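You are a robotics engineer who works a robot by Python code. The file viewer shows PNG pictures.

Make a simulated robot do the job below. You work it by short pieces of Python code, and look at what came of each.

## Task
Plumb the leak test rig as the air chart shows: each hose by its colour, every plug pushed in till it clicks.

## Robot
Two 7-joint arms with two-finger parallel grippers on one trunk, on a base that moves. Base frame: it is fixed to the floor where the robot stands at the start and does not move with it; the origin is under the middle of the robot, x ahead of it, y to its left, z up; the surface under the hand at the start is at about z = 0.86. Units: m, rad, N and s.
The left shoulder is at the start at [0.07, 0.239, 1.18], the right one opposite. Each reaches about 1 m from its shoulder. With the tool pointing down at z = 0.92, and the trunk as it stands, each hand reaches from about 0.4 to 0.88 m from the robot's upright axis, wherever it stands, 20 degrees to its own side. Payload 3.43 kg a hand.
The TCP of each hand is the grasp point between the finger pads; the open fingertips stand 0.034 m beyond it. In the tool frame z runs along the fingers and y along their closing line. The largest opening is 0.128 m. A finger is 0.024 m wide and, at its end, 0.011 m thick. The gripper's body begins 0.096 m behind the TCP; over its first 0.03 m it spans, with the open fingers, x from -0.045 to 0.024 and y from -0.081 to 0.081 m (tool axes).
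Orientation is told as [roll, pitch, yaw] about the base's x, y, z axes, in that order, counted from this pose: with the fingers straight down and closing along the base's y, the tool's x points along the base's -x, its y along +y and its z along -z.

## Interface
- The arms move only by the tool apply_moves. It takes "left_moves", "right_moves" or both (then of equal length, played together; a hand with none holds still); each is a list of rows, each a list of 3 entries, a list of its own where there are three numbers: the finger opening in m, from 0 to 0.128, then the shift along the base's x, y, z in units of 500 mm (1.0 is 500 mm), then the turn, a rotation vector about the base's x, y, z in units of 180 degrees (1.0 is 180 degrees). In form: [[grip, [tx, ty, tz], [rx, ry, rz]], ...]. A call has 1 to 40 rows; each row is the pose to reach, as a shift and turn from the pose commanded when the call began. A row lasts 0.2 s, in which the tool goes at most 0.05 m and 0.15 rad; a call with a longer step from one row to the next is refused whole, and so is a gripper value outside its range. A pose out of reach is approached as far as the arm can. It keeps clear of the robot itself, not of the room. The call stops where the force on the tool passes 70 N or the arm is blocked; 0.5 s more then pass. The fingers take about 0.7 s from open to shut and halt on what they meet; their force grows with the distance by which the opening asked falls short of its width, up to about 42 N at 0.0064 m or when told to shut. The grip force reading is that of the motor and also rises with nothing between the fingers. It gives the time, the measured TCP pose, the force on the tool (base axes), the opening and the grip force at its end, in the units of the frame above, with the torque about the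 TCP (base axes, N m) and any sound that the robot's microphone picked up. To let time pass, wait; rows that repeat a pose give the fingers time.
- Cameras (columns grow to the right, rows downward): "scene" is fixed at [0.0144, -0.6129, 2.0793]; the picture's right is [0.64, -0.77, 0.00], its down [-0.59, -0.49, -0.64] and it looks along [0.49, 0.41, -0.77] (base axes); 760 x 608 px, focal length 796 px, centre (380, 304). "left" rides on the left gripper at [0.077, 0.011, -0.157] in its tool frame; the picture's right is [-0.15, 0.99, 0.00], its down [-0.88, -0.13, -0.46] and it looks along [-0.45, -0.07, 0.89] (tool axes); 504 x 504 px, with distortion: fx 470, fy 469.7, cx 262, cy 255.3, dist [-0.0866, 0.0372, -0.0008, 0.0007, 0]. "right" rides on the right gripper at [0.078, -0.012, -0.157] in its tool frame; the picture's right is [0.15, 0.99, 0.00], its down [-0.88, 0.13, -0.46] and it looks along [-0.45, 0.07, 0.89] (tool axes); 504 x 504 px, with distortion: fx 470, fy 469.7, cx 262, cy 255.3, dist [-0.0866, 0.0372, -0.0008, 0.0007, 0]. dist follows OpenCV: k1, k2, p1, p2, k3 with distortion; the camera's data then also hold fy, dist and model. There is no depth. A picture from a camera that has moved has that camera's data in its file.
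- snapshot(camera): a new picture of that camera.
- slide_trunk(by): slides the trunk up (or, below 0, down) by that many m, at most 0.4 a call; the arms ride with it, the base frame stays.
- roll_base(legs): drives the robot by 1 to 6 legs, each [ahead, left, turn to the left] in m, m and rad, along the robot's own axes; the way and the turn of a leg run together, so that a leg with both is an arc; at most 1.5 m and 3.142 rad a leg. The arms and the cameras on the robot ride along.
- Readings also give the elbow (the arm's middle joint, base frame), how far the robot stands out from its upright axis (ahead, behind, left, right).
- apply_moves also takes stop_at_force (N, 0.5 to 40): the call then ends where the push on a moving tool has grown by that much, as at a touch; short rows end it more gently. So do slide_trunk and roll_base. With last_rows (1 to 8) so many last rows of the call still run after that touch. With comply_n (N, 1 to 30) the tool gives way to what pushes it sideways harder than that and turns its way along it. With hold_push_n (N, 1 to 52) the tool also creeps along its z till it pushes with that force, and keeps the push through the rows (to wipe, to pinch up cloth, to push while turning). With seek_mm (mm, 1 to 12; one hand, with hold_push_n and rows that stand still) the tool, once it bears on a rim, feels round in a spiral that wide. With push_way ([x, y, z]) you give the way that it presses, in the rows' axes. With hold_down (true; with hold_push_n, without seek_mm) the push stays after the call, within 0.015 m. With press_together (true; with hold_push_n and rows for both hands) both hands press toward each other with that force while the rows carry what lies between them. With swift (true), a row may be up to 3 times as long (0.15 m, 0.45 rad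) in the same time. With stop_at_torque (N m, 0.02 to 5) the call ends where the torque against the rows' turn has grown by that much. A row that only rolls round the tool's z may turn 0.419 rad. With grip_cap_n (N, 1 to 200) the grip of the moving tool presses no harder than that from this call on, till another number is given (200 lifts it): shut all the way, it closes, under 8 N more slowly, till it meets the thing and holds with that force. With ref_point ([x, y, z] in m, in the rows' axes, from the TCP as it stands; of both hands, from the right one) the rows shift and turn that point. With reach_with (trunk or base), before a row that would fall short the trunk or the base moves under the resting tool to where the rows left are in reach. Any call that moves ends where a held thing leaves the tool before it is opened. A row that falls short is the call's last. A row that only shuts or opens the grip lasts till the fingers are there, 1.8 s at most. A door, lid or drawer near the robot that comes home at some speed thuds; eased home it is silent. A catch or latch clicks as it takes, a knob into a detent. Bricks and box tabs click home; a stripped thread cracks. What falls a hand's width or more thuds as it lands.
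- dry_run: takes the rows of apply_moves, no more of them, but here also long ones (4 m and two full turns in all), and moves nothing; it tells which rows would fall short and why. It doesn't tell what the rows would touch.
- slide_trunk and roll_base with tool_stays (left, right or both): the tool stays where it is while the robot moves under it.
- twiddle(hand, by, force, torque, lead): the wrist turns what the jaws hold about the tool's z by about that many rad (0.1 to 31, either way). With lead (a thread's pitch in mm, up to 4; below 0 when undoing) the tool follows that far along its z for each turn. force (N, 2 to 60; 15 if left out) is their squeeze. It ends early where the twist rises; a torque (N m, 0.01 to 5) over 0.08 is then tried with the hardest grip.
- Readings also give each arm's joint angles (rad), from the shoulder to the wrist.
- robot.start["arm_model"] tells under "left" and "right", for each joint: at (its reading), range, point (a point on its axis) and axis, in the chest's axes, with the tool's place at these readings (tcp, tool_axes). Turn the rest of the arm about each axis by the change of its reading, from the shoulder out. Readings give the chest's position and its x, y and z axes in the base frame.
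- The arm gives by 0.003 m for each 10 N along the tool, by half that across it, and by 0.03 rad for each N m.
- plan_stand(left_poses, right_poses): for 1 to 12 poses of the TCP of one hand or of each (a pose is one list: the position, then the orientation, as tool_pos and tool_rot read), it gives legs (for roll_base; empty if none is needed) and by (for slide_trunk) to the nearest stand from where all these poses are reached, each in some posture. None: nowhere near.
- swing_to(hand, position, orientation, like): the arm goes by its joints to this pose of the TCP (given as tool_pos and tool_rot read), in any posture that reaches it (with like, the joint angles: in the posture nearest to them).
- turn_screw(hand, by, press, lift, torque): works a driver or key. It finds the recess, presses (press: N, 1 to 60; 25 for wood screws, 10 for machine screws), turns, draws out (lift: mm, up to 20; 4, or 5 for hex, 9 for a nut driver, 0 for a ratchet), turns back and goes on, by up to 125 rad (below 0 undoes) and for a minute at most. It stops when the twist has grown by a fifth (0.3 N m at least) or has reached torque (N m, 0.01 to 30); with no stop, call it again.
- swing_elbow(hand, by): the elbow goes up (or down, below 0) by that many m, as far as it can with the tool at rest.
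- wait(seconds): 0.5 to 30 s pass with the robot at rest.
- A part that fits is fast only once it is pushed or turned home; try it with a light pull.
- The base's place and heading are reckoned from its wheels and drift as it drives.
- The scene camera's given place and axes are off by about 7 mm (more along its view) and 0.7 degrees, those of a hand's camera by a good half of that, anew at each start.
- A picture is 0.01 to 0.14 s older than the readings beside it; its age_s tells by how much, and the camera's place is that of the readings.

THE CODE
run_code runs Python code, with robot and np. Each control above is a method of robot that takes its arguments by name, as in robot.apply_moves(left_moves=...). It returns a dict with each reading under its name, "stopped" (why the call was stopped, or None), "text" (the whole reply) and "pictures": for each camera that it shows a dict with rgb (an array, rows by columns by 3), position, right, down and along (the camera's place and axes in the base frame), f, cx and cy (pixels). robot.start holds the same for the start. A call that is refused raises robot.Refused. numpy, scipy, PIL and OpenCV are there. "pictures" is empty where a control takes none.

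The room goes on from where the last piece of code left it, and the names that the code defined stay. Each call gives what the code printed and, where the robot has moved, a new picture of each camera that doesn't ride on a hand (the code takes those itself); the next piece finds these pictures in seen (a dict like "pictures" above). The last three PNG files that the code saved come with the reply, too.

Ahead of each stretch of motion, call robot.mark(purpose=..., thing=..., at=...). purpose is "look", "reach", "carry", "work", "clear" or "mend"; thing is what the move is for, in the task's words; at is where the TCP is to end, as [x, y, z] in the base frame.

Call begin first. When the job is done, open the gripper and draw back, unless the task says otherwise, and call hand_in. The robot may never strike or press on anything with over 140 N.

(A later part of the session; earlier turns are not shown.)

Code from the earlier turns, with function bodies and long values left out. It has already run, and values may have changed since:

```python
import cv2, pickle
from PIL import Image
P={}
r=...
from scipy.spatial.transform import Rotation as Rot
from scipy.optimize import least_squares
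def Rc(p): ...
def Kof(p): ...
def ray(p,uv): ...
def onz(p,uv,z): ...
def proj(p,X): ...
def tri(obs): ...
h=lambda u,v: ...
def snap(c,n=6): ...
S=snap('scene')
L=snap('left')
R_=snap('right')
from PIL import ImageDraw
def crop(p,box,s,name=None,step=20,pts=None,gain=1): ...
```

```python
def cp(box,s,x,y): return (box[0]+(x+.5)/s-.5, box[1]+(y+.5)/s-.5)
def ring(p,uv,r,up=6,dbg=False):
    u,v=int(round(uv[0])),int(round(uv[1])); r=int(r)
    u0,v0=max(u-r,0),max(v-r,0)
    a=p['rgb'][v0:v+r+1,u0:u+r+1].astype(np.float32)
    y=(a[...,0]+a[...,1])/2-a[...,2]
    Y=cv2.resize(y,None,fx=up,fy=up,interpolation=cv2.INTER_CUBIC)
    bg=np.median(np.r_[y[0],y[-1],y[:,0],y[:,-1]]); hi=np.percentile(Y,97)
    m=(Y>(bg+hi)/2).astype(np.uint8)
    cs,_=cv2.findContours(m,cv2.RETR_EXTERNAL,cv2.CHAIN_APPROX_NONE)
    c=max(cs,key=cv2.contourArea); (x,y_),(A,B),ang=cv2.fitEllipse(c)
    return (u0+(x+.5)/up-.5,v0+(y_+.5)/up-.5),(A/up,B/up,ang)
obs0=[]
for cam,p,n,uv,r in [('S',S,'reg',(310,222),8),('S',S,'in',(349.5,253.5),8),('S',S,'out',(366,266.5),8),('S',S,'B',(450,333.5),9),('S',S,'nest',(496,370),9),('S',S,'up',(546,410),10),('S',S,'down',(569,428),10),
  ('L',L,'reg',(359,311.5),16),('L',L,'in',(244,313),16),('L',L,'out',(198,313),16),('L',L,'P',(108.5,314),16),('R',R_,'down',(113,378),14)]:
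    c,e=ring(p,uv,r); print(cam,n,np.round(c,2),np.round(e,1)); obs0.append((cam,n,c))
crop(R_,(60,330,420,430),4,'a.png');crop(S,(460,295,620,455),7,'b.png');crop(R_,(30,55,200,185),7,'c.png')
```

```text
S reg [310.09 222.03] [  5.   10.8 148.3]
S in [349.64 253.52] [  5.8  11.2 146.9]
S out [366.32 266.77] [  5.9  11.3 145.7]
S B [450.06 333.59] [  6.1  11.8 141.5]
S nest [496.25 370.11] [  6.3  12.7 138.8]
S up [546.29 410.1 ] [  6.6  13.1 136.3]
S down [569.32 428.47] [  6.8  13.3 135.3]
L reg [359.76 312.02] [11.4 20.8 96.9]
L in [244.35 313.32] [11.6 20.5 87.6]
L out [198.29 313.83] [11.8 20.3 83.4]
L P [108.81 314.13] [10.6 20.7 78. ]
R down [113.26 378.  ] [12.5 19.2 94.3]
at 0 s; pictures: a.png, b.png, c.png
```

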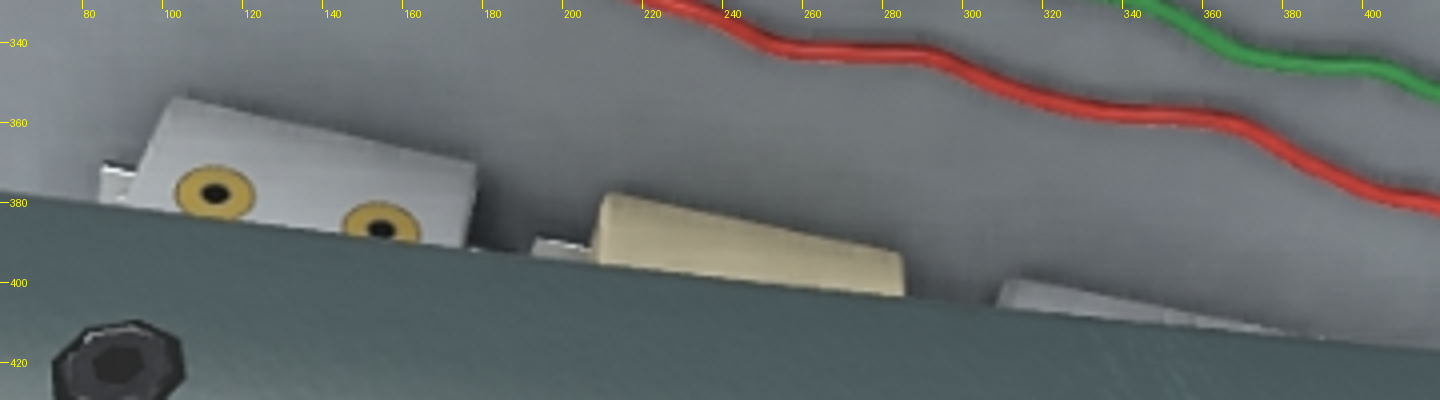

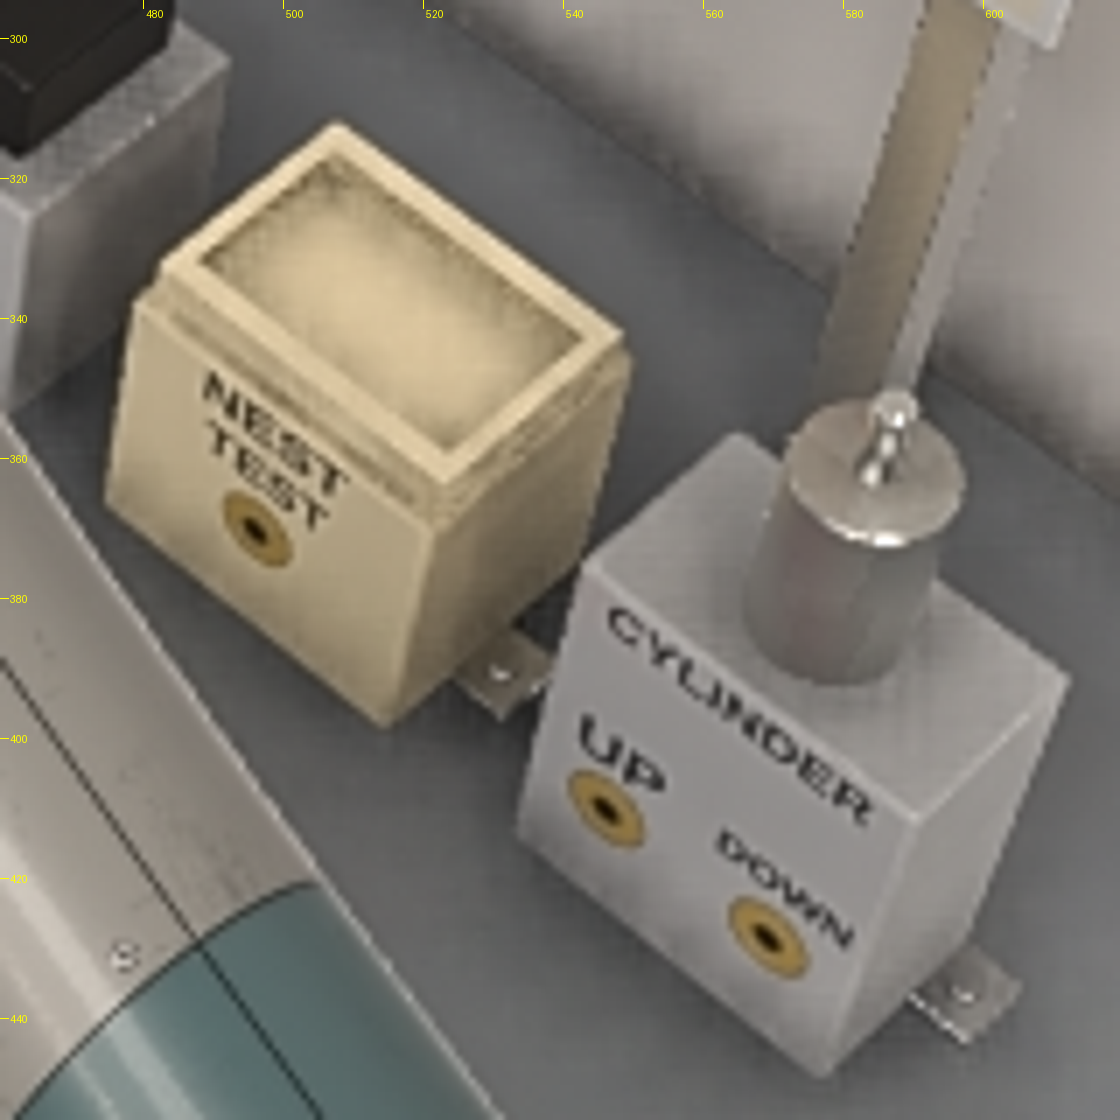

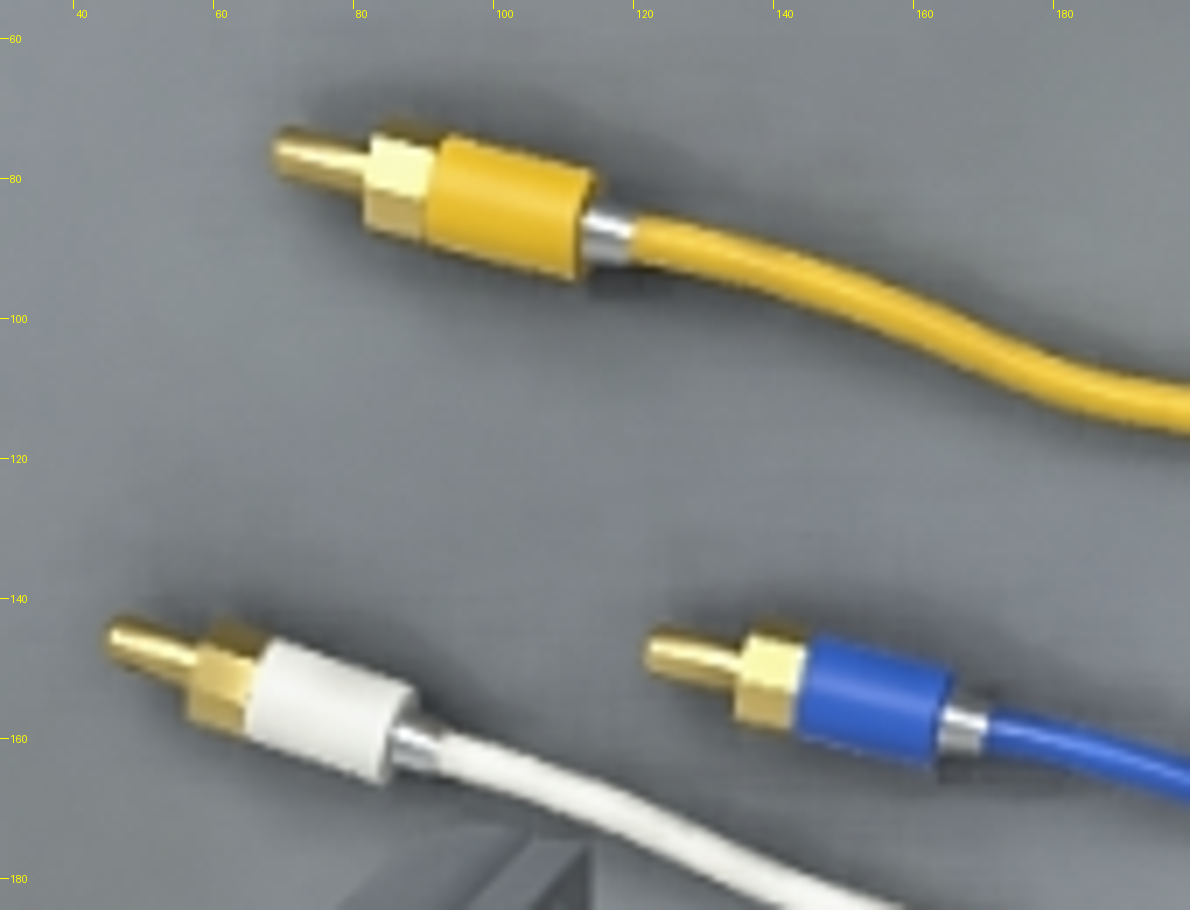

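```python
R0=np.diag([-1.,1,-1])
def Rtool(rpy): return Rot.from_euler('xyz',rpy).as_matrix()@R0
st=robot.start
for p,hd in [(L,'left'),(R_,'right')]:
    p['cam']=hd; p['tp']=np.array(st[hd+'_tool_pos']); p['tR']=Rtool(st[hd+'_tool_rot'])
    print(hd,p['tR'].T@(p['position']-p['tp']));print(p['tR'].T@Rc(p))
S['cam']='scene'
V={'S':S,'L':L,'R':R_}
OBS=[(V[c],n,uv,0.3) for c,n,uv in obs0]
bS=(285,165,445,315);bL=(60,245,430,425);bR=(60,330,420,430);bS2=(460,295,620,455)
OBS+=[(R_,'up',cp(bR,4,381,229),.5)]
for n,xy in [('senBL',(458,754)),('senBR',(735,977)),('senTL',(440,430)),('senTR',(733,657)),('regTL',(86,236)),('regTR',(311,408)),('regBR',(326,652)),('valTL',(850,835)),('solTL',(922,757)),('solTR',(1015,822))]: OBS.append((S,n,cp(bS,8,*xy),.7))
for n,xy in [('senBL',(848,202)),('senBR',(473,205)),('senTL',(846,464)),('senTR',(394,466)),('regTL',(1412,380)),('regTR',(1058,385)),('regBR',(1026,198)),('valTL',(252,388)),('valBL',(327,205)),('solTL',(171,504)),('solTR',(48,504))]: OBS.append((L,n,cp(bL,4,*xy),.7))
for n,xy in [('cylBR',(173,96)),('cylBL',(477,163)),('nesBR',(604,192)),('nesBL',(903,253)),('valBR',(1005,277))]: OBS.append((R_,n,cp(bR,4,*xy),.7))
for n,xy in [('cylBR',(822,1081)),('cylBL',(515,830)),('cylTL',(583,562)),('cylTR',(916,822)),('nesBR',(385,728)),('nesBL',(103,498)),('nesTL',(135,301)),('nesTR',(432,528)),('valTR',(27,213))]: OBS.append((S,n,cp(bS2,7,*xy),.7))
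def blob(p,uv,r,col):
    # centre of a coloured sleeve
    u,v=int(round(uv[0])),int(round(uv[1])); a=p['rgb'][v-r:v+r+1,u-r:u+r+1].astype(np.float32)
    a=cv2.resize(a,None,fx=6,fy=6,interpolation=cv2.INTER_CUBIC)
    f={'red':a[...,0]-a[...,1],'blue':a[...,2]-a[...,0],'white':a[...,2],'green':a[...,1]-a[...,0],'yellow':a[...,0]-a[...,2]}[col]
    m=(f>(np.median(f)+np.percentile(f,97))/2).astype(np.uint8)
    d=cv2.distanceTransform(m,cv2.DIST_L2,5); yy,xx=np.nonzero(d>d.max()*.7)
    return (u-r+(xx.mean()+.5)/6-.5,v-r+(yy.mean()+.5)/6-.5)
for p,n,uv,col,r in [(S,'blueL',h(494,674),'blue',14),(L,'blueL',h(447,87),'blue',22),(S,'whiteL',h(570,626),'white',14),(L,'whiteL',h(458,287),'white',22),(S,'redL',h(715,584),'red',14),(L,'redL',h(368,538),'red',22),(S,'blueR',h(922,1081),'blue',16),(R_,'blueR',h(310,311),'blue',22),
   (S,'greenL',h(510,496),'green',14),(R_,'greenR',h(577,634),'green',20),(R_,'whiteR',h(155,313),'white',22),(R_,'redR',h(177,550),'red',20)]:
    c=blob(p,uv,r,col); print(n,np.round(c,1),np.round(uv,1)); OBS.append((p,n,c,.7))
OBS+=[(S,'yellowL',h(484,746),1),(R_,'yellowR',h(206,170),1)]
par=dict(x0=.82,psi=-.12,zt=.86,hp=.042,breg=.27,bsen=.125,bval=-.07,bnes=-.24,bcyl=-.38,dp=.05,wreg=.04,wsen=.05,wval=.1,wnes=.05,wcyl=.05,Hreg=.1,Hsen=.12,Hval=.1,Hnes=.1,Hcyl=.1,sa=.01,sb=.02,sw=.03,sh=.13,rp=.0075)
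plugs=[c+e for c in ['red','green','white','blue','yellow'] for e in 'LR']
for n in plugs: par[n+'a']=-.2;par[n+'b']=0.
for c in ['scene','left','right']:
    for i in range(6): par[c+str(i)]=0.
def Rz(a): return Rot.from_euler('z',a).as_matrix()
def rigpt(q,n):
    dp=q['dp'];ports={'reg':q['breg'],'in':q['bsen']+dp/2,'out':q['bsen']-dp/2,'P':q['bval']+1.5*dp,'T':q['bval']+.5*dp,'A':q['bval']-.5*dp,'B':q['bval']-1.5*dp,'nest':q['bnes'],'up':q['bcyl']+dp/2,'down':q['bcyl']-dp/2}
    if n in ports: return np.array([0,ports[n],q['hp']])
    if n+'a' in q: return np.array([q[n+'a'],q[n+'b'],q['rp']])
    if n[:3]=='sol': return np.array([q['sa'],q['sb']-(q['sw'] if n[4]=='R' else 0),q['sh']])
    k=n[:3]; return np.array([0.0003,q['b'+k]+q['w'+k]*(1 if n[4]=='L' else -1),q['H'+k] if n[3]=='T' else 0])
def W(q,r): return np.array([q['x0'],0,q['zt']])+Rz(q['psi'])@np.array(r,float)
def toRig(q,X): return (np.array(X)-np.array([q['x0'],0,q['zt']]))@Rz(q['psi'])
def cor(p,q=None):
    q=q or par; c=p['cam']; e=np.array([q[c+str(i)] for i in range(6)]); R=Rc(p); R2=R@Rot.from_rotvec(e[3:]).as_matrix()
    o=dict(p); o['position']=np.array(p['position'])+R@e[:3]; o['right'],o['down'],o['along']=R2.T; return o
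EXTRA=[]
def fit(show=True):
    keys=list(par)
    def res(x):
        q=dict(zip(keys,x)); r=[]; cc={}
        for p,n,uv,s in OBS:
            if id(p) not in cc: cc[id(p)]=cor(p,q)
            r+=list((proj(cc[id(p)],W(q,rigpt(q,n)))[0]-uv)/s)
        for c,sp,sr in [('scene',.005,.008),('left',.0025,.0045),('right',.0025,.0045)]:
            r+=[q[c+str(i)]/(sp*(1.5 if i==2 else 1) if i<3 else sr) for i in range(6)]
        r+=[(q['zt']-.86)/.005,(q['rp']-.0075)/.0007]
        for f in EXTRA: r+=list(np.atleast_1d(f(q)))
        return np.array(r)
    s=least_squares(res,[par[k] for k in keys],x_scale=.01,loss='soft_l1',f_scale=2); par.update(zip(keys,map(float,s.x)))
    sd=np.sqrt(np.diag(np.linalg.pinv(s.jac.T@s.jac)))
    if show: print(' '.join(f'{k}={par[k]:.4f}({e*1e3:.1f})' for k,e in zip(keys,sd)))
    print('rms',np.sqrt(np.mean(s.fun**2)),[(o[0]['cam'],o[1],np.round(s.fun[2*i:2*i+2]*o[3],1)) for i,o in enumerate(OBS) if np.abs(s.fun[2*i:2*i+2]).max()>2.5])
fit()
Sc=cor(S)
def onplane_a(p,uv,a):
    o,v=ray(p,uv);o=toRig(par,o);v=v@Rz(par['psi']);return o+v*(a-o[0])/v[0]
print('post base',toRig(par,onz(cor(L),cp(bL,4,898,550),par['zt'])))
for a in (.1,.11,.12): print([onplane_a(Sc,h(*x),a) for x in [(748,283),(1220,600),(1318,305),(768,350)]])
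print('cyl top',onplane_a(Sc,cp(bS2,7,873,472),.035),onplane_a(Sc,cp(bS2,7,893,405),.035),onplane_a(Sc,cp(bS2,7,835,612),.035))
print('table',[toRig(par,onz(Sc,h(*x),par['zt'])) for x in [(200,563),(645,305),(1450,887),(755,1150)]])
```

```text
left [ 0.0766  0.0108 -0.1564]
[[-0.1476 -0.8803 -0.4508]
 [ 0.989  -0.1314 -0.0673]
 [ 0.     -0.4558  0.8901]]
right [ 0.0792 -0.0128 -0.157 ]
[[ 0.1493 -0.8793 -0.4524]
 [ 0.9888  0.1338  0.0662]
 [ 0.0023 -0.4572  0.8894]]
blueL [247.6 337.9] [246.8 336.8]
blueL [222.5  42.1] [223.2  43.2]
whiteL [284.6 311.7] [284.8 312.8]
whiteL [228.6 142.3] [228.8 143.2]
redL [357.1 291. ] [357.2 291.8]
redL [183.4 268.4] [183.8 268.8]
blueR [459.2 539.4] [460.8 540.2]
blueR [154.1 154.5] [154.8 155.2]
greenL [254.2 247.7] [254.8 247.8]
greenR [288.4 316.4] [288.2 316.8]
whiteR [ 75.1 155.6] [ 77.2 156.2]
redR [ 88.5 274.7] [ 88.2 274.8]
x0=0.8209(3.3) psi=-0.1312(3.5) zt=0.8666(3.7) hp=0.0379(0.5) breg=0.2778(3.2) bsen=0.1281(2.7) bval=-0.0635(2.6) bnes=-0.2458(2.6) bcyl=-0.3865(3.0) dp=0.0473(0.5) wreg=0.0440(0.5) wsen=0.0531(0.5) wval=0.0969(0.8) wnes=0.0496(0.6) wcyl=0.0490(0.5) Hreg=0.0870(1.0) Hsen=0.1155(1.1) Hval=0.0860(1.2) Hnes=0.0878(1.7) Hcyl=0.1175(1.8) sa=0.0131(1.0) sb=0.0196(2.6) sw=0.0302(0.9) sh=0.1143(1.5) rp=0.0075(0.6) redLa=-0.0393(0.9) redLb=0.0868(2.8) redRa=-0.1141(1.4) redRb=-0.4614(3.3) greenLa=-0.1169(1.8) greenLb=0.3248(3.9) greenRa=-0.1218(1.4) greenRb=-0.2300(2.7) whiteLa=-0.1775(1.3) whiteLb=0.1425(2.8) whiteRa=-0.2469(1.9) whiteRb=-0.4893(3.4) blueLa=-0.2676(1.8) blueLb=0.1405(2.7) blueRa=-0.2689(1.9) blueRb=-0.4129(3.0) yellowLa=-0.3284(2.7) yellowLb=0.0825(3.5) yellowRa=-0.3214(2.4) yellowRb=-0.4712(3.3) scene0=0.0044(4.5) scene1=0.0052(4.7) scene2=0.0029(6.0) scene3=0.0044(3.2) scene4=-0.0015(3.1) scene5=0.0039(3.4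) left0=0.0020(2.6) left1=-0.0002(2.2) left2=0.0022(2.9) left3=0.0008(3.7) left4=0.0029(3.7) left5=-0.0019(3.1) right0=-0.0005(2.2) right1=-0.0004(2.2) right2=-0.0018(2.8) right3=-0.0002(3.6) right4=-0.0027(3.7) right5=0.0035(3.5)
rms 1.1234691601956557 [('scene', 'out', array([-0.9, -0.8])), ('scene', 'B', array([1.5, 0.9])), ('scene', 'up', array([0.8, 0.5])), ('left', 'in', array([-1.6,  0.2])), ('left', 'P', array([1.1, 0.1])), ('right', 'up', array([-1.9, -0.1])), ('left', 'senBL', array([-2. , -0.4]))]
post base [0.1324 0.1994 0.    ]
[array([0.1   , 0.1857, 0.2498]), array([ 0.1   , -0.364 ,  0.2537]), array([ 0.1   , -0.3638,  0.5471]), array([0.1   , 0.1577, 0.1842])]
[array([0.11  , 0.1967, 0.2381]), array([ 0.11  , -0.3597,  0.2421]), array([ 0.11  , -0.3595,  0.539 ]), array([0.11  , 0.1684, 0.1717])]
[array([0.12  , 0.2078, 0.2263]), array([ 0.12  , -0.3553,  0.2304]), array([ 0.12  , -0.3552,  0.531 ]), array([0.12  , 0.1791, 0.1592])]
cyl top [ 0.035  -0.3845  0.1691] [ 0.035  -0.3841  0.1944] [ 0.035  -0.3863  0.1147]
table [array([-0.4016,  0.4702,  0.    ]), array([0.1961, 0.4744, 0.    ]), array([ 0.1959, -0.6032,  0.    ]), array([-0.4008, -0.3637,  0.    ])]
at 0 s; pictures: none, as the robot has not moved
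```

```python
PORTS=['reg','in','out','P','T','A','B','nest','up','down']
par.update(dsen=.05,dcyl=.05)
def rigpt(q,n):
    dp=q['dp'];ports={'reg':q['breg'],'in':q['bsen']+q['dsen']/2,'out':q['bsen']-q['dsen']/2,'P':q['bval']+1.5*dp,'T':q['bval']+.5*dp,'A':q['bval']-.5*dp,'B':q['bval']-1.5*dp,'nest':q['bnes'],'up':q['bcyl']+q['dcyl']/2,'down':q['bcyl']-q['dcyl']/2}
    if n in ports: return np.array([0,ports[n],q['hp']])
    if n+'a' in q: return np.array([q[n+'a'],q[n+'b'],q['rp']])
    if n[:3]=='sol': return np.array([q['sa'],q['sb']-(q['sw'] if n[4]=='R' else 0),q['sh']])
    k=n[:3]; return np.array([0.0003,q['b'+k]+q['w'+k]*(1 if n[4]=='L' else -1),q['H'+k] if n[3]=='T' else 0])
fit()
TH=np.radians(12)
def Rg(yaw,th=None): return Rtool([0,-(TH if th is None else th),yaw])
def rpy(R): return Rot.from_matrix(R@R0.T).as_euler('xyz')
last=dict(robot.start)
CMD={hd:[np.array(last[hd+'_tool_pos']),Rtool(last[hd+'_tool_rot']),0.128] for hd in ['left','right']}
from scipy.ndimage import gaussian_filter1d
def path(hd,wps,smooth=0.04):
    p0,Ra,g0=CMD[hd]; K=[np.r_[0,0,0,0,0,0,g0]]
    for p,R,g in wps: K.append(np.r_[np.array(p)-p0,Rot.from_matrix(R@Ra.T).as_rotvec(),K[-1][6] if g is None else g])
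    K=np.array(K); d=np.diff(K,axis=0)
    c=np.maximum.reduce([np.linalg.norm(d[:,:3],axis=1),np.linalg.norm(d[:,3:6],axis=1)/3,np.abs(d[:,6])*.5+1e-6]); s=np.r_[0,np.cumsum(c)]
    t=np.linspace(0,s[-1],401); D=np.array([np.interp(t,s,K[:,i]) for i in range(7)]).T
    if len(wps)>1 and smooth:
        E=np.r_[2*D[0]-D[:0:-1],D,2*D[-1]-D[-2::-1]]; D=gaussian_filter1d(E,min(smooth/3/s[-1]*400,60),axis=0)[400:801]
    return D,s[-1]
def mkrows(left=None,right=None,v=0.03,smooth=.04,n=None,hold=0):
    Ds={hd:path(hd,w,smooth) for hd,w in [('left',left),('right',right)] if w}
    n=n or int(min(40-hold,max(2,np.ceil(max(s for _,s in Ds.values())/v))))
    w=np.minimum(1,np.minimum(np.arange(n)+1,n-np.arange(n))/3.); f=np.cumsum(w)/w.sum(); out={}
    for hd,(D,_) in Ds.items():
        X=np.array([np.interp(f*400,np.arange(401),D[:,i]) for i in range(7)]).T
        rows=[[float(np.clip(x[6],0,.128)),(x[:3]/.5).tolist(),(x[3:6]/np.pi).tolist()] for x in X]; out[hd+'_moves']=rows+[rows[-1]]*hold
    return out
def report(r,hands):
    global last; last=r
    print('t',r.get('time'),'stopped:',r['stopped'],{k:r[k] for k in r if k not in robot.start and k!='pictures'})
    for hd in hands:
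        print(' ',hd,'rig',toRig(par,r[hd+'_tool_pos']),'err',np.array(r[hd+'_tool_pos'])-CMD[hd][0],'rot',r[hd+'_tool_rot'],'F',np.round(np.array(r[hd+'_ft_force'])@Rz(par['psi']),1),'w',r[hd+'_grip_width'],r[hd+'_finger_force'],'q',r[hd+'_joint angles'])
def resync(hd,r=None):
    r=r or last; CMD[hd][0]=np.array(r[hd+'_tool_pos'])
def go(left=None,right=None,v=0.03,smooth=.04,n=None,hold=0,**kw):
    r=robot.apply_moves(**mkrows(left,right,v,smooth,n,hold),**kw); hs=[]
    for hd,w in [('left',left),('right',right)]:
        if w:
            hs.append(hd); g=[x[2] for x in w if x[2] is not None]; CMD[hd]=[np.array(w[-1][0],float),w[-1][1],g[-1] if g else CMD[hd][2]]
    report(r,hs)
    if r['stopped'] or 'hold_push_n' in kw:
        for hd in hs: resync(hd,r)
    return r
def dry(left=None,right=None,v=.03): print(robot.dry_run(**mkrows(left,right,v))['text'])
GZ=0.030
def grasp_pose(c,yaw,back=0.003):
    d=np.array([np.cos(yaw),np.sin(yaw),0]);R=Rg(yaw); return np.array(c)-d*back-R[:,2]*GZ,R
def portW(n): return W(par,rigpt(par,n))
def port_pose(n,gap):  # tip that far before the face
    return grasp_pose(W(par,rigpt(par,n)+[-gap-0.031,0,0]),par['psi'])
up=lambda z:np.array([0,0,z])
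pl,Rl=grasp_pose(portW('redL'),np.radians(75)); pr,Rr=grasp_pose(portW('redR'),np.radians(-104))
dry(left=[(pl+up(.1),Rl,.03),(pl,Rl,.03),(*port_pose('A',-.013),.03)],right=[(pr+up(.1),Rr,.03),(pr,Rr,.03),(*port_pose('down',-.013),.03)])
for hd,ns in [('left',['reg','in','out','T','A','B']),('right',['down','up','nest','P'])]:
    print(robot.plan_stand(**{hd+'_poses':[list(port_pose(n,-.018)[0])+list(rpy(port_pose(n,0)[1])) for n in ns]})['text'])
g=grasp_pose(portW('greenR'),np.radians(-94));print(robot.plan_stand(left_poses=[list(g[0])+list(rpy(g[1]))])['text'])
```

```text
x0=0.8242(3.2) psi=-0.1280(3.6) zt=0.8634(3.4) hp=0.0376(0.5) breg=0.2762(3.2) bsen=0.1254(2.7) bval=-0.0656(2.5) bnes=-0.2467(2.7) bcyl=-0.3874(3.0) dp=0.0443(0.4) wreg=0.0444(0.5) wsen=0.0538(0.5) wval=0.0948(0.8) wnes=0.0497(0.6) wcyl=0.0492(0.5) Hreg=0.0872(1.0) Hsen=0.1164(1.0) Hval=0.0868(1.1) Hnes=0.0877(1.7) Hcyl=0.1174(1.7) sa=0.0106(1.0) sb=0.0162(2.6) sw=0.0304(0.9) sh=0.1182(1.5) rp=0.0080(0.7) redLa=-0.0404(0.9) redLb=0.0834(2.8) redRa=-0.1158(1.4) redRb=-0.4630(3.4) greenLa=-0.1173(1.8) greenLb=0.3218(3.9) greenRa=-0.1229(1.4) greenRb=-0.2304(2.7) whiteLa=-0.1798(1.3) whiteLb=0.1400(2.7) whiteRa=-0.2495(1.9) whiteRb=-0.4906(3.4) blueLa=-0.2708(1.7) blueLb=0.1383(2.7) blueRa=-0.2710(1.8) blueRb=-0.4137(3.0) yellowLa=-0.3290(2.6) yellowLb=0.0809(3.4) yellowRa=-0.3243(2.4) yellowRb=-0.4722(3.3) scene0=0.0018(4.1) scene1=0.0032(4.3) scene2=0.0053(6.1) scene3=0.0024(2.9) scene4=0.0021(2.9) scene5=0.0004(3.3) left0=0.0020(2.5) left1=-0.0006(2.2) left2=0.0001(2.7) left3=-0.0002(3.7) left4=-0.0017(3.5) left5=-0.0038(3.1) right0=-0.0014(2.3) right1=0.0001(2.1) right2=-0.0009(2.7) right3=-0.0008(3.6) right4=-0.0033(3.7) right5=0.0030(3.4) dsen=0.0503(0.5) dcyl=0.0504(0.6)
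rms 0.42728716919305465 []
every row is in reach
legs: [[0.15, -0.075, 0.0]]
by: 0.0
legs: [[0.15, 0.0, 0.0]]
by: 0.0
legs: [[0.15, 0.0, 0.0]]
by: 0.0
at 0 s; pictures: scene
```

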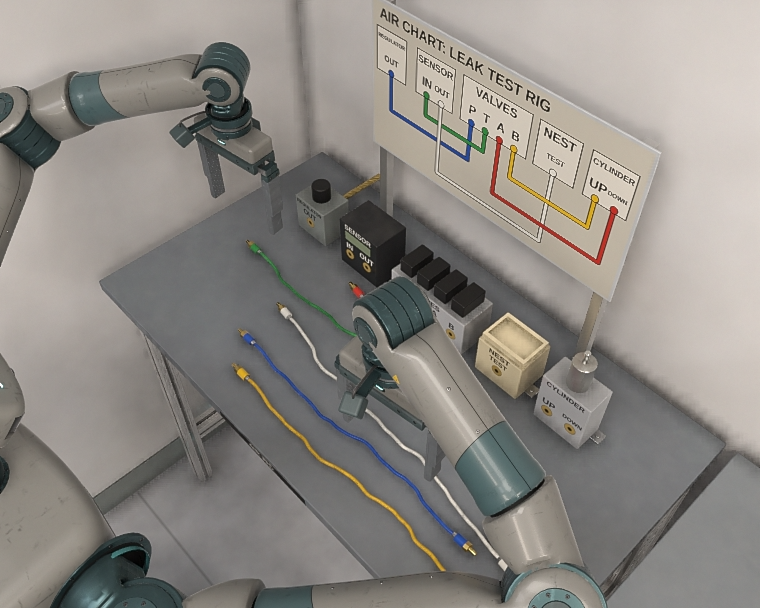

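```python
robot.mark(purpose='reach',thing='red hose plugs',at=pl.tolist())
r=robot.roll_base(legs=[[0.08,0,0]]); print(r['text']); last=r
CMD={hd:[np.array(r[hd+'_tool_pos']),Rtool(r[hd+'_tool_rot']),0.128] for hd in ['left','right']}
def snap(c,n=1):
    r=robot.snapshot(camera=c); p=dict(r['pictures'][c]); p['cam']=c
    if c!='scene': p['tp']=np.array(last[c+'_tool_pos']); p['tR']=Rtool(last[c+'_tool_rot']); p['w']=last[c+'_grip_width']
    return p
r=go(left=[(np.array([0.745,0.10,1.09]),Rg(np.radians(25),np.radians(6)),0.09)],right=[(np.array([0.61,-0.38,1.06]),Rg(np.radians(-30),np.radians(8)),0.09)],v=.033)
print(r['text'])
L1=snap('left');R1=snap('right')
crop(L1,(0,0,504,504),2,'a.png',step=50);crop(R1,(0,0,504,504),2,'b.png',step=50)
for p in (L1,R1): print(p['tR'].T@(p['position']-p['tp']));print(p['tR'].T@Rc(p))
```

```text
time: 1.9
left_tool_pos: [0.7162, 0.2, 1.1711]
left_tool_rot: [0.002, -0.001, 0.003]
left_ft_force: [0.2, -0.2, -0.6]
left_ft_torque: [-0.03, 0.02, -0.03]
left_grip_width: 0.1278
left_finger_force: 0.1
left_joint angles: [1.934, 0.579, -1.531, 1.501, 1.862, -1.824, 0.967]
left_elbow: [0.5, 0.4467, 1.318]
right_tool_pos: [0.5247, -0.2719, 1.1684]
right_tool_rot: [0.003, -0.001, -0.001]
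right_ft_force: [0.4, -0.4, 0.1]
right_ft_torque: [0.0, 0.01, 0.02]
right_grip_width: 0.1278
right_finger_force: 0.1
right_joint angles: [1.765, 0.906, -1.103, 2.133, -1.107, 2.009, -1.782]
right_elbow: [0.4324, -0.5561, 1.2498]
trunk travel left (down, up): [-0.66, 0.28]
robot x, y, heading: [0.082, -0.0003, 0.003]
stands out: [0.69, 0.299, 0.521, 0.639]
chest position: [0.084, 0.0002, 1.179]
chest axes: [[1.0, 0.0016, -0.0034], [-0.0016, 1.0, 0.0004], [0.0034, -0.0004, 1.0]]
t 4.6 stopped: None {"left joints allow a turn about the tool's z of": [4.538, -1.396], "right joints allow a turn about the tool's z of": [4.712, -1.222]}
  left rig [-0.0913  0.0872  0.2269] err [-0.0002 -0.0019  0.0003] rot [0.0, -0.101, 0.438] F [0.4 0.7 0.7] w 0.0901 0.0 q [1.852, 0.4, -1.611, 1.511, 1.719, -1.651, 1.545]
  right rig [-0.164  -0.4048  0.198 ] err [-0.0001 -0.0006  0.0014] rot [-0.003, -0.138, -0.521] F [0.8 0.  0.2] w 0.0898 0.1 q [1.765, 1.126, -1.477, 2.056, -1.515, 1.754, -1.693]
time: 4.6
left_tool_pos: [0.7448, 0.0981, 1.0903]
left_tool_rot: [0.0, -0.101, 0.438]
left_ft_force: [0.5, 0.6, 0.7]
left_ft_torque: [0.01, 0.01, 0.02]
left_grip_width: 0.0901
left_finger_force: 0.0
left_joint angles: [1.852, 0.4, -1.611, 1.511, 1.719, -1.651, 1.545]
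left_elbow: [0.5401, 0.3768, 1.2896]
right_tool_pos: [0.6099, -0.3806, 1.0614]
right_tool_rot: [-0.003, -0.138, -0.521]
right_ft_force: [0.8, -0.1, 0.2]
right_ft_torque: [-0.02, 0.0, -0.01]
right_grip_width: 0.0898
right_finger_force: 0.1
right_joint angles: [1.765, 1.126, -1.477, 2.056, -1.515, 1.754, -1.693]
right_elbow: [0.3604, -0.6103, 1.2279]
left joints allow a turn about the tool's z of: [4.538, -1.396]
right joints allow a turn about the tool's z of: [4.712, -1.222]
trunk travel left (down, up): [-0.66, 0.28]
robot x, y, heading: [0.082, -0.0003, 0.003]
stands out: [0.704, 0.299, 0.446, 0.689]
chest position: [0.0861, -0.001, 1.1804]
chest axes: [[1.0, 0.0015, -0.0041], [-0.0015, 1.0, 0.0011], [0.0041, -0.0011, 1.0]]
[ 0.0764  0.0105 -0.1559]
[[-0.1465 -0.8803 -0.4512]
 [ 0.9892 -0.131  -0.0655]
 [-0.0014 -0.4559  0.89  ]]
[ 0.0782 -0.0103 -0.156 ]
[[ 0.1457 -0.8805 -0.4511]
 [ 0.9893  0.1301  0.0657]
 [ 0.0009 -0.4558  0.8901]]
at 5 s; pictures: scene, a.png, b.png
```

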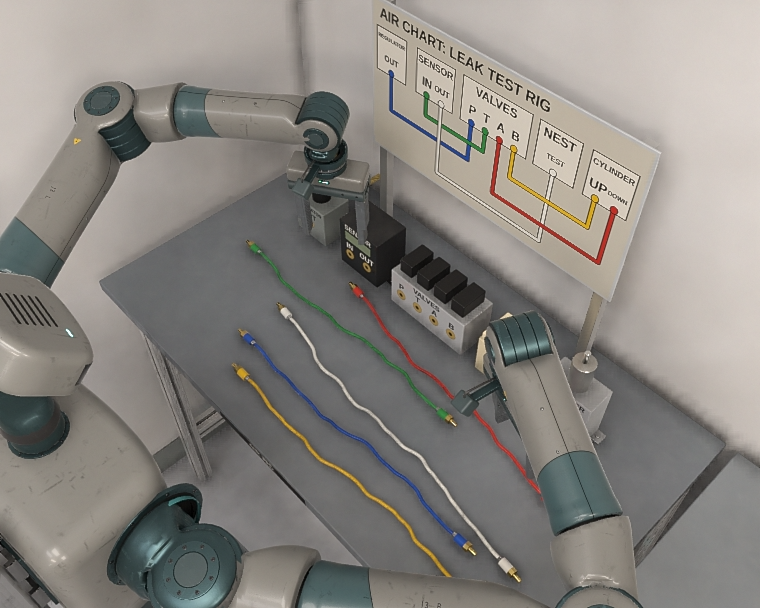

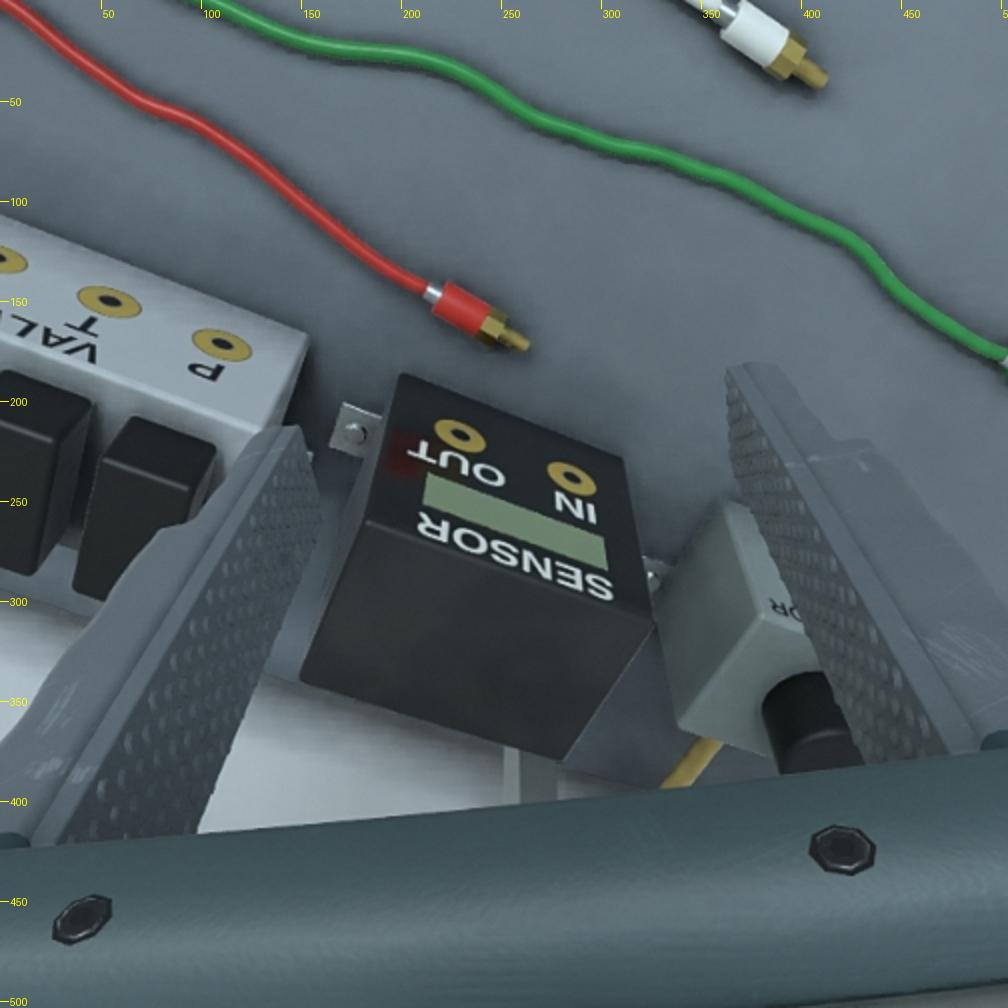

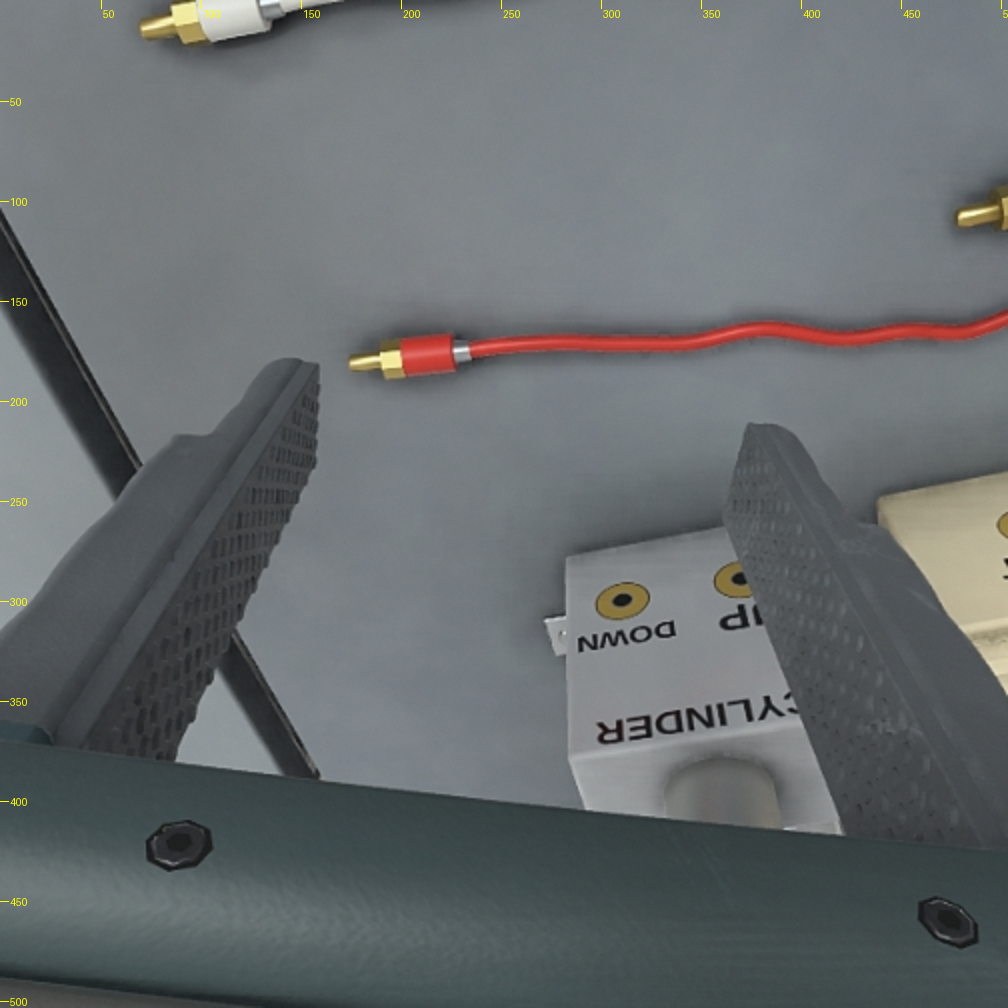

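```python
S1=snap('scene')
NV=[0]
def addview(p,sp=.0005,sr=.0012):
    if 'vid' in p: return
    NV[0]+=1; p['vid']='v%d_'%NV[0]; k=p['vid']
    for i in range(6): par[k+str(i)]=0.
    EXTRA.append(lambda q,k=k:[q[k+str(i)]/(sp if i<3 else sr) for i in range(6)])
def cor(p,q=None):
    q=q or par; c=p['cam']; e=np.array([q[c+str(i)]+(q[p['vid']+str(i)] if 'vid' in p else 0) for i in range(6)]); R=Rc(p); R2=R@Rot.from_rotvec(e[3:]).as_matrix()
    o=dict(p); o['position']=np.array(p['position'])+R@e[:3]; o['right'],o['down'],o['along']=R2.T; o['R']=R2; return o
def proj(p,X):
    X=np.atleast_2d(np.array(X,float)); Xc=(X-p['position'])@(p['R'] if 'R' in p else Rc(p))
    k1,k2,p1,p2,_=p.get('dist',np.zeros(5)); x=Xc[:,0]/Xc[:,2];y=Xc[:,1]/Xc[:,2];r2=x*x+y*y;f=1+k1*r2+k2*r2*r2
    return np.c_[p['f']*(x*f+2*p1*x*y+p2*(r2+2*x*x))+p['cx'],p.get('fy',p['f'])*(y*f+p1*(r2+2*y*y)+2*p2*x*y)+p['cy']]
def addport(p,n,s=.3):
    c=cor(p);uv=proj(c,portW(n))[0]; r=p['f']*.017/np.linalg.norm(portW(n)-c['position'])+2
    m,e=ring(p,uv,r); m,e=ring(p,m,r); print(p['cam'],n,np.round(m,1),'pred',np.round(uv,1),np.round(e,1)); OBS.append((p,n,m,s))
def addplug(p,n,s=.7):
    c=cor(p);uv=proj(c,portW(n))[0]; r=int(p['f']*.024/np.linalg.norm(portW(n)-c['position']))
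    m=blob(p,uv,r,n[:-1]); print(p['cam'],n,np.round(m,1),'pred',np.round(uv,1)); OBS.append((p,n,m,s))
addview(L,.0015,.002);addview(R_,.0015,.002);addview(L1);addview(R1)
for n in ['P','T','A','B']: addport(S1,n)
for n in ['P','T','in','out']: addport(L1,n)
addport(R1,'down');addplug(L1,'redL');addplug(R1,'redR');addplug(S1,'greenR');addplug(S1,'whiteR')
OBS+=[(R1,'up',h(741,578),.8),(R1,'cylBR',h(566,557),.8),(R1,'cylTR',h(570,759),.8),(R1,'nesBR',h(878,496),.8),(L1,'senBR',h(402,373),.8),(L1,'senBL',h(623,458),.8),(L1,'senTR',h(365,520),.8),(L1,'senTL',h(654,620),.8),(L1,'valBL',h(308,333),.8),(L1,'whiteL',h(755,36),1.2)]
fit()
print(tri([(cor(L),h(718,624)),(cor(S),h(621,444))]))
CT={'left':(np.array([.0772,.011,-.1565]),np.array([[-.147,-.8803,-.451],[.9891,-.131,-.067],[0,-.456,.89]])),'right':(np.array([.078,-.0115,-.1565]),np.array([[.147,-.8803,-.451],[.9891,.131,.067],[0,-.456,.89]]))}
def tcam(p):
    o={k:v for k,v in p.items() if k not in('vid','R')}; o['position']=CT[p['cam']][0]; o['right'],o['down'],o['along']=CT[p['cam']][1].T; return cor(o)
def fingerpts(p): return proj(tcam(p),[[x,s*p['w']/2,z] for x in(-.012,.012) for s in(-1,1) for z in(.034,.02,0,-.02)])
crop(L1,(90,150,440,330),4,'a.png',pts=fingerpts(L1),gain=1.5);crop(R1,(90,150,440,330),4,'b.png',pts=fingerpts(R1),gain=1.5);crop(S1,(380,240,500,360),7,'c.png')
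```

```text
scene P [400.8 294.2] pred [400.8 294.2] [  5.6  11.6 143.7]
scene T [416.8 307. ] pred [416.8 306.9] [  5.8  11.7 143.4]
scene A [433.2 320. ] pred [433.2 320. ] [  5.9  11.9 142.1]
scene B [450.2 333.5] pred [450.2 333.5] [  6.   12.1 141.5]
left P [110.5 172.1] pred [106.8 172.7] [ 13.1  29.7 107.2]
left T [ 54.1 150.6] pred [ 50.1 151.1] [ 13.2  31.5 104.9]
left in [285.4 238.9] pred [282.3 239.7] [ 12.   26.6 118.2]
left out [229.5 217.6] pred [226.3 218.2] [ 12.7  27.2 115.3]
right down [310.7 300.2] pred [307.3 301.3] [16.8 26.1 76. ]
left redL [230.7 154.2] pred [227.5 153.8]
right redR [213.  176.8] pred [212.9 178.2]
scene greenR [441.5 413. ] pred [441.2 413.1]
scene whiteR [504.7 564.5] pred [505.  565.5]
x0=0.8224(2.2) psi=-0.1252(3.2) zt=0.8645(3.0) hp=0.0375(0.4) breg=0.2773(2.5) bsen=0.1270(2.2) bval=-0.0633(1.9) bnes=-0.2437(1.9) bcyl=-0.3839(2.1) dp=0.0441(0.3) wreg=0.0442(0.5) wsen=0.0537(0.4) wval=0.0943(0.6) wnes=0.0493(0.5) wcyl=0.0488(0.4) Hreg=0.0871(0.9) Hsen=0.1163(0.8) Hval=0.0866(1.0) Hnes=0.0875(1.6) Hcyl=0.1174(1.0) sa=0.0106(1.0) sb=0.0183(2.1) sw=0.0303(0.9) sh=0.1180(1.2) rp=0.0079(0.6) redLa=-0.0398(0.6) redLb=0.0853(2.1) redRa=-0.1151(1.0) redRb=-0.4605(2.3) greenLa=-0.1168(1.8) greenLb=0.3229(3.4) greenRa=-0.1220(1.1) greenRb=-0.2277(2.0) whiteLa=-0.1784(1.0) whiteLb=0.1417(2.2) whiteRa=-0.2481(1.4) whiteRb=-0.4861(2.3) blueLa=-0.2699(1.3) blueLb=0.1400(2.3) blueRa=-0.2697(1.4) blueRb=-0.4099(2.2) yellowLa=-0.3278(2.4) yellowLb=0.0828(3.1) yellowRa=-0.3226(1.8) yellowRb=-0.4680(2.4) scene0=0.0018(4.0) scene1=0.0026(4.0) scene2=0.0099(4.9) scene3=0.0025(2.7) scene4=0.0006(2.7) scene5=-0.0017(3.0) left0=0.0021(2.1) left1=-0.0004(1.9) left2=-0.0013(2.5) left3=0.0009(3.4) left4=-0.0024(3.0) left5=-0.0059(2.9) right0=-0.0008(1.9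) right1=0.0006(1.9) right2=0.0021(2.4) right3=-0.0015(3.4) right4=-0.0023(3.2) right5=0.0027(3.0) dsen=0.0502(0.4) dcyl=0.0501(0.5) v1_0=0.0011(1.3) v1_1=-0.0007(1.2) v1_2=0.0011(1.2) v1_3=0.0005(1.8) v1_4=0.0003(1.8) v1_5=-0.0002(1.5) v2_0=0.0007(1.3) v2_1=0.0001(1.2) v2_2=-0.0009(1.4) v2_3=-0.0001(1.8) v2_4=0.0005(1.8) v2_5=-0.0010(1.9) v3_0=-0.0000(0.5) v3_1=0.0001(0.5) v3_2=-0.0001(0.5) v3_3=-0.0001(1.2) v3_4=-0.0003(1.2) v3_5=-0.0003(1.1) v4_0=-0.0001(0.5) v4_1=0.0000(0.5) v4_2=0.0001(0.5) v4_3=-0.0001(1.2) v4_4=-0.0004(1.2) v4_5=0.0005(1.2)
rms 0.4777404798289681 []
(array([0.8557, 0.2738, 0.9041]), [0.0005, 0.0005])
at 5 s; pictures: a.png, b.png, c.png
```

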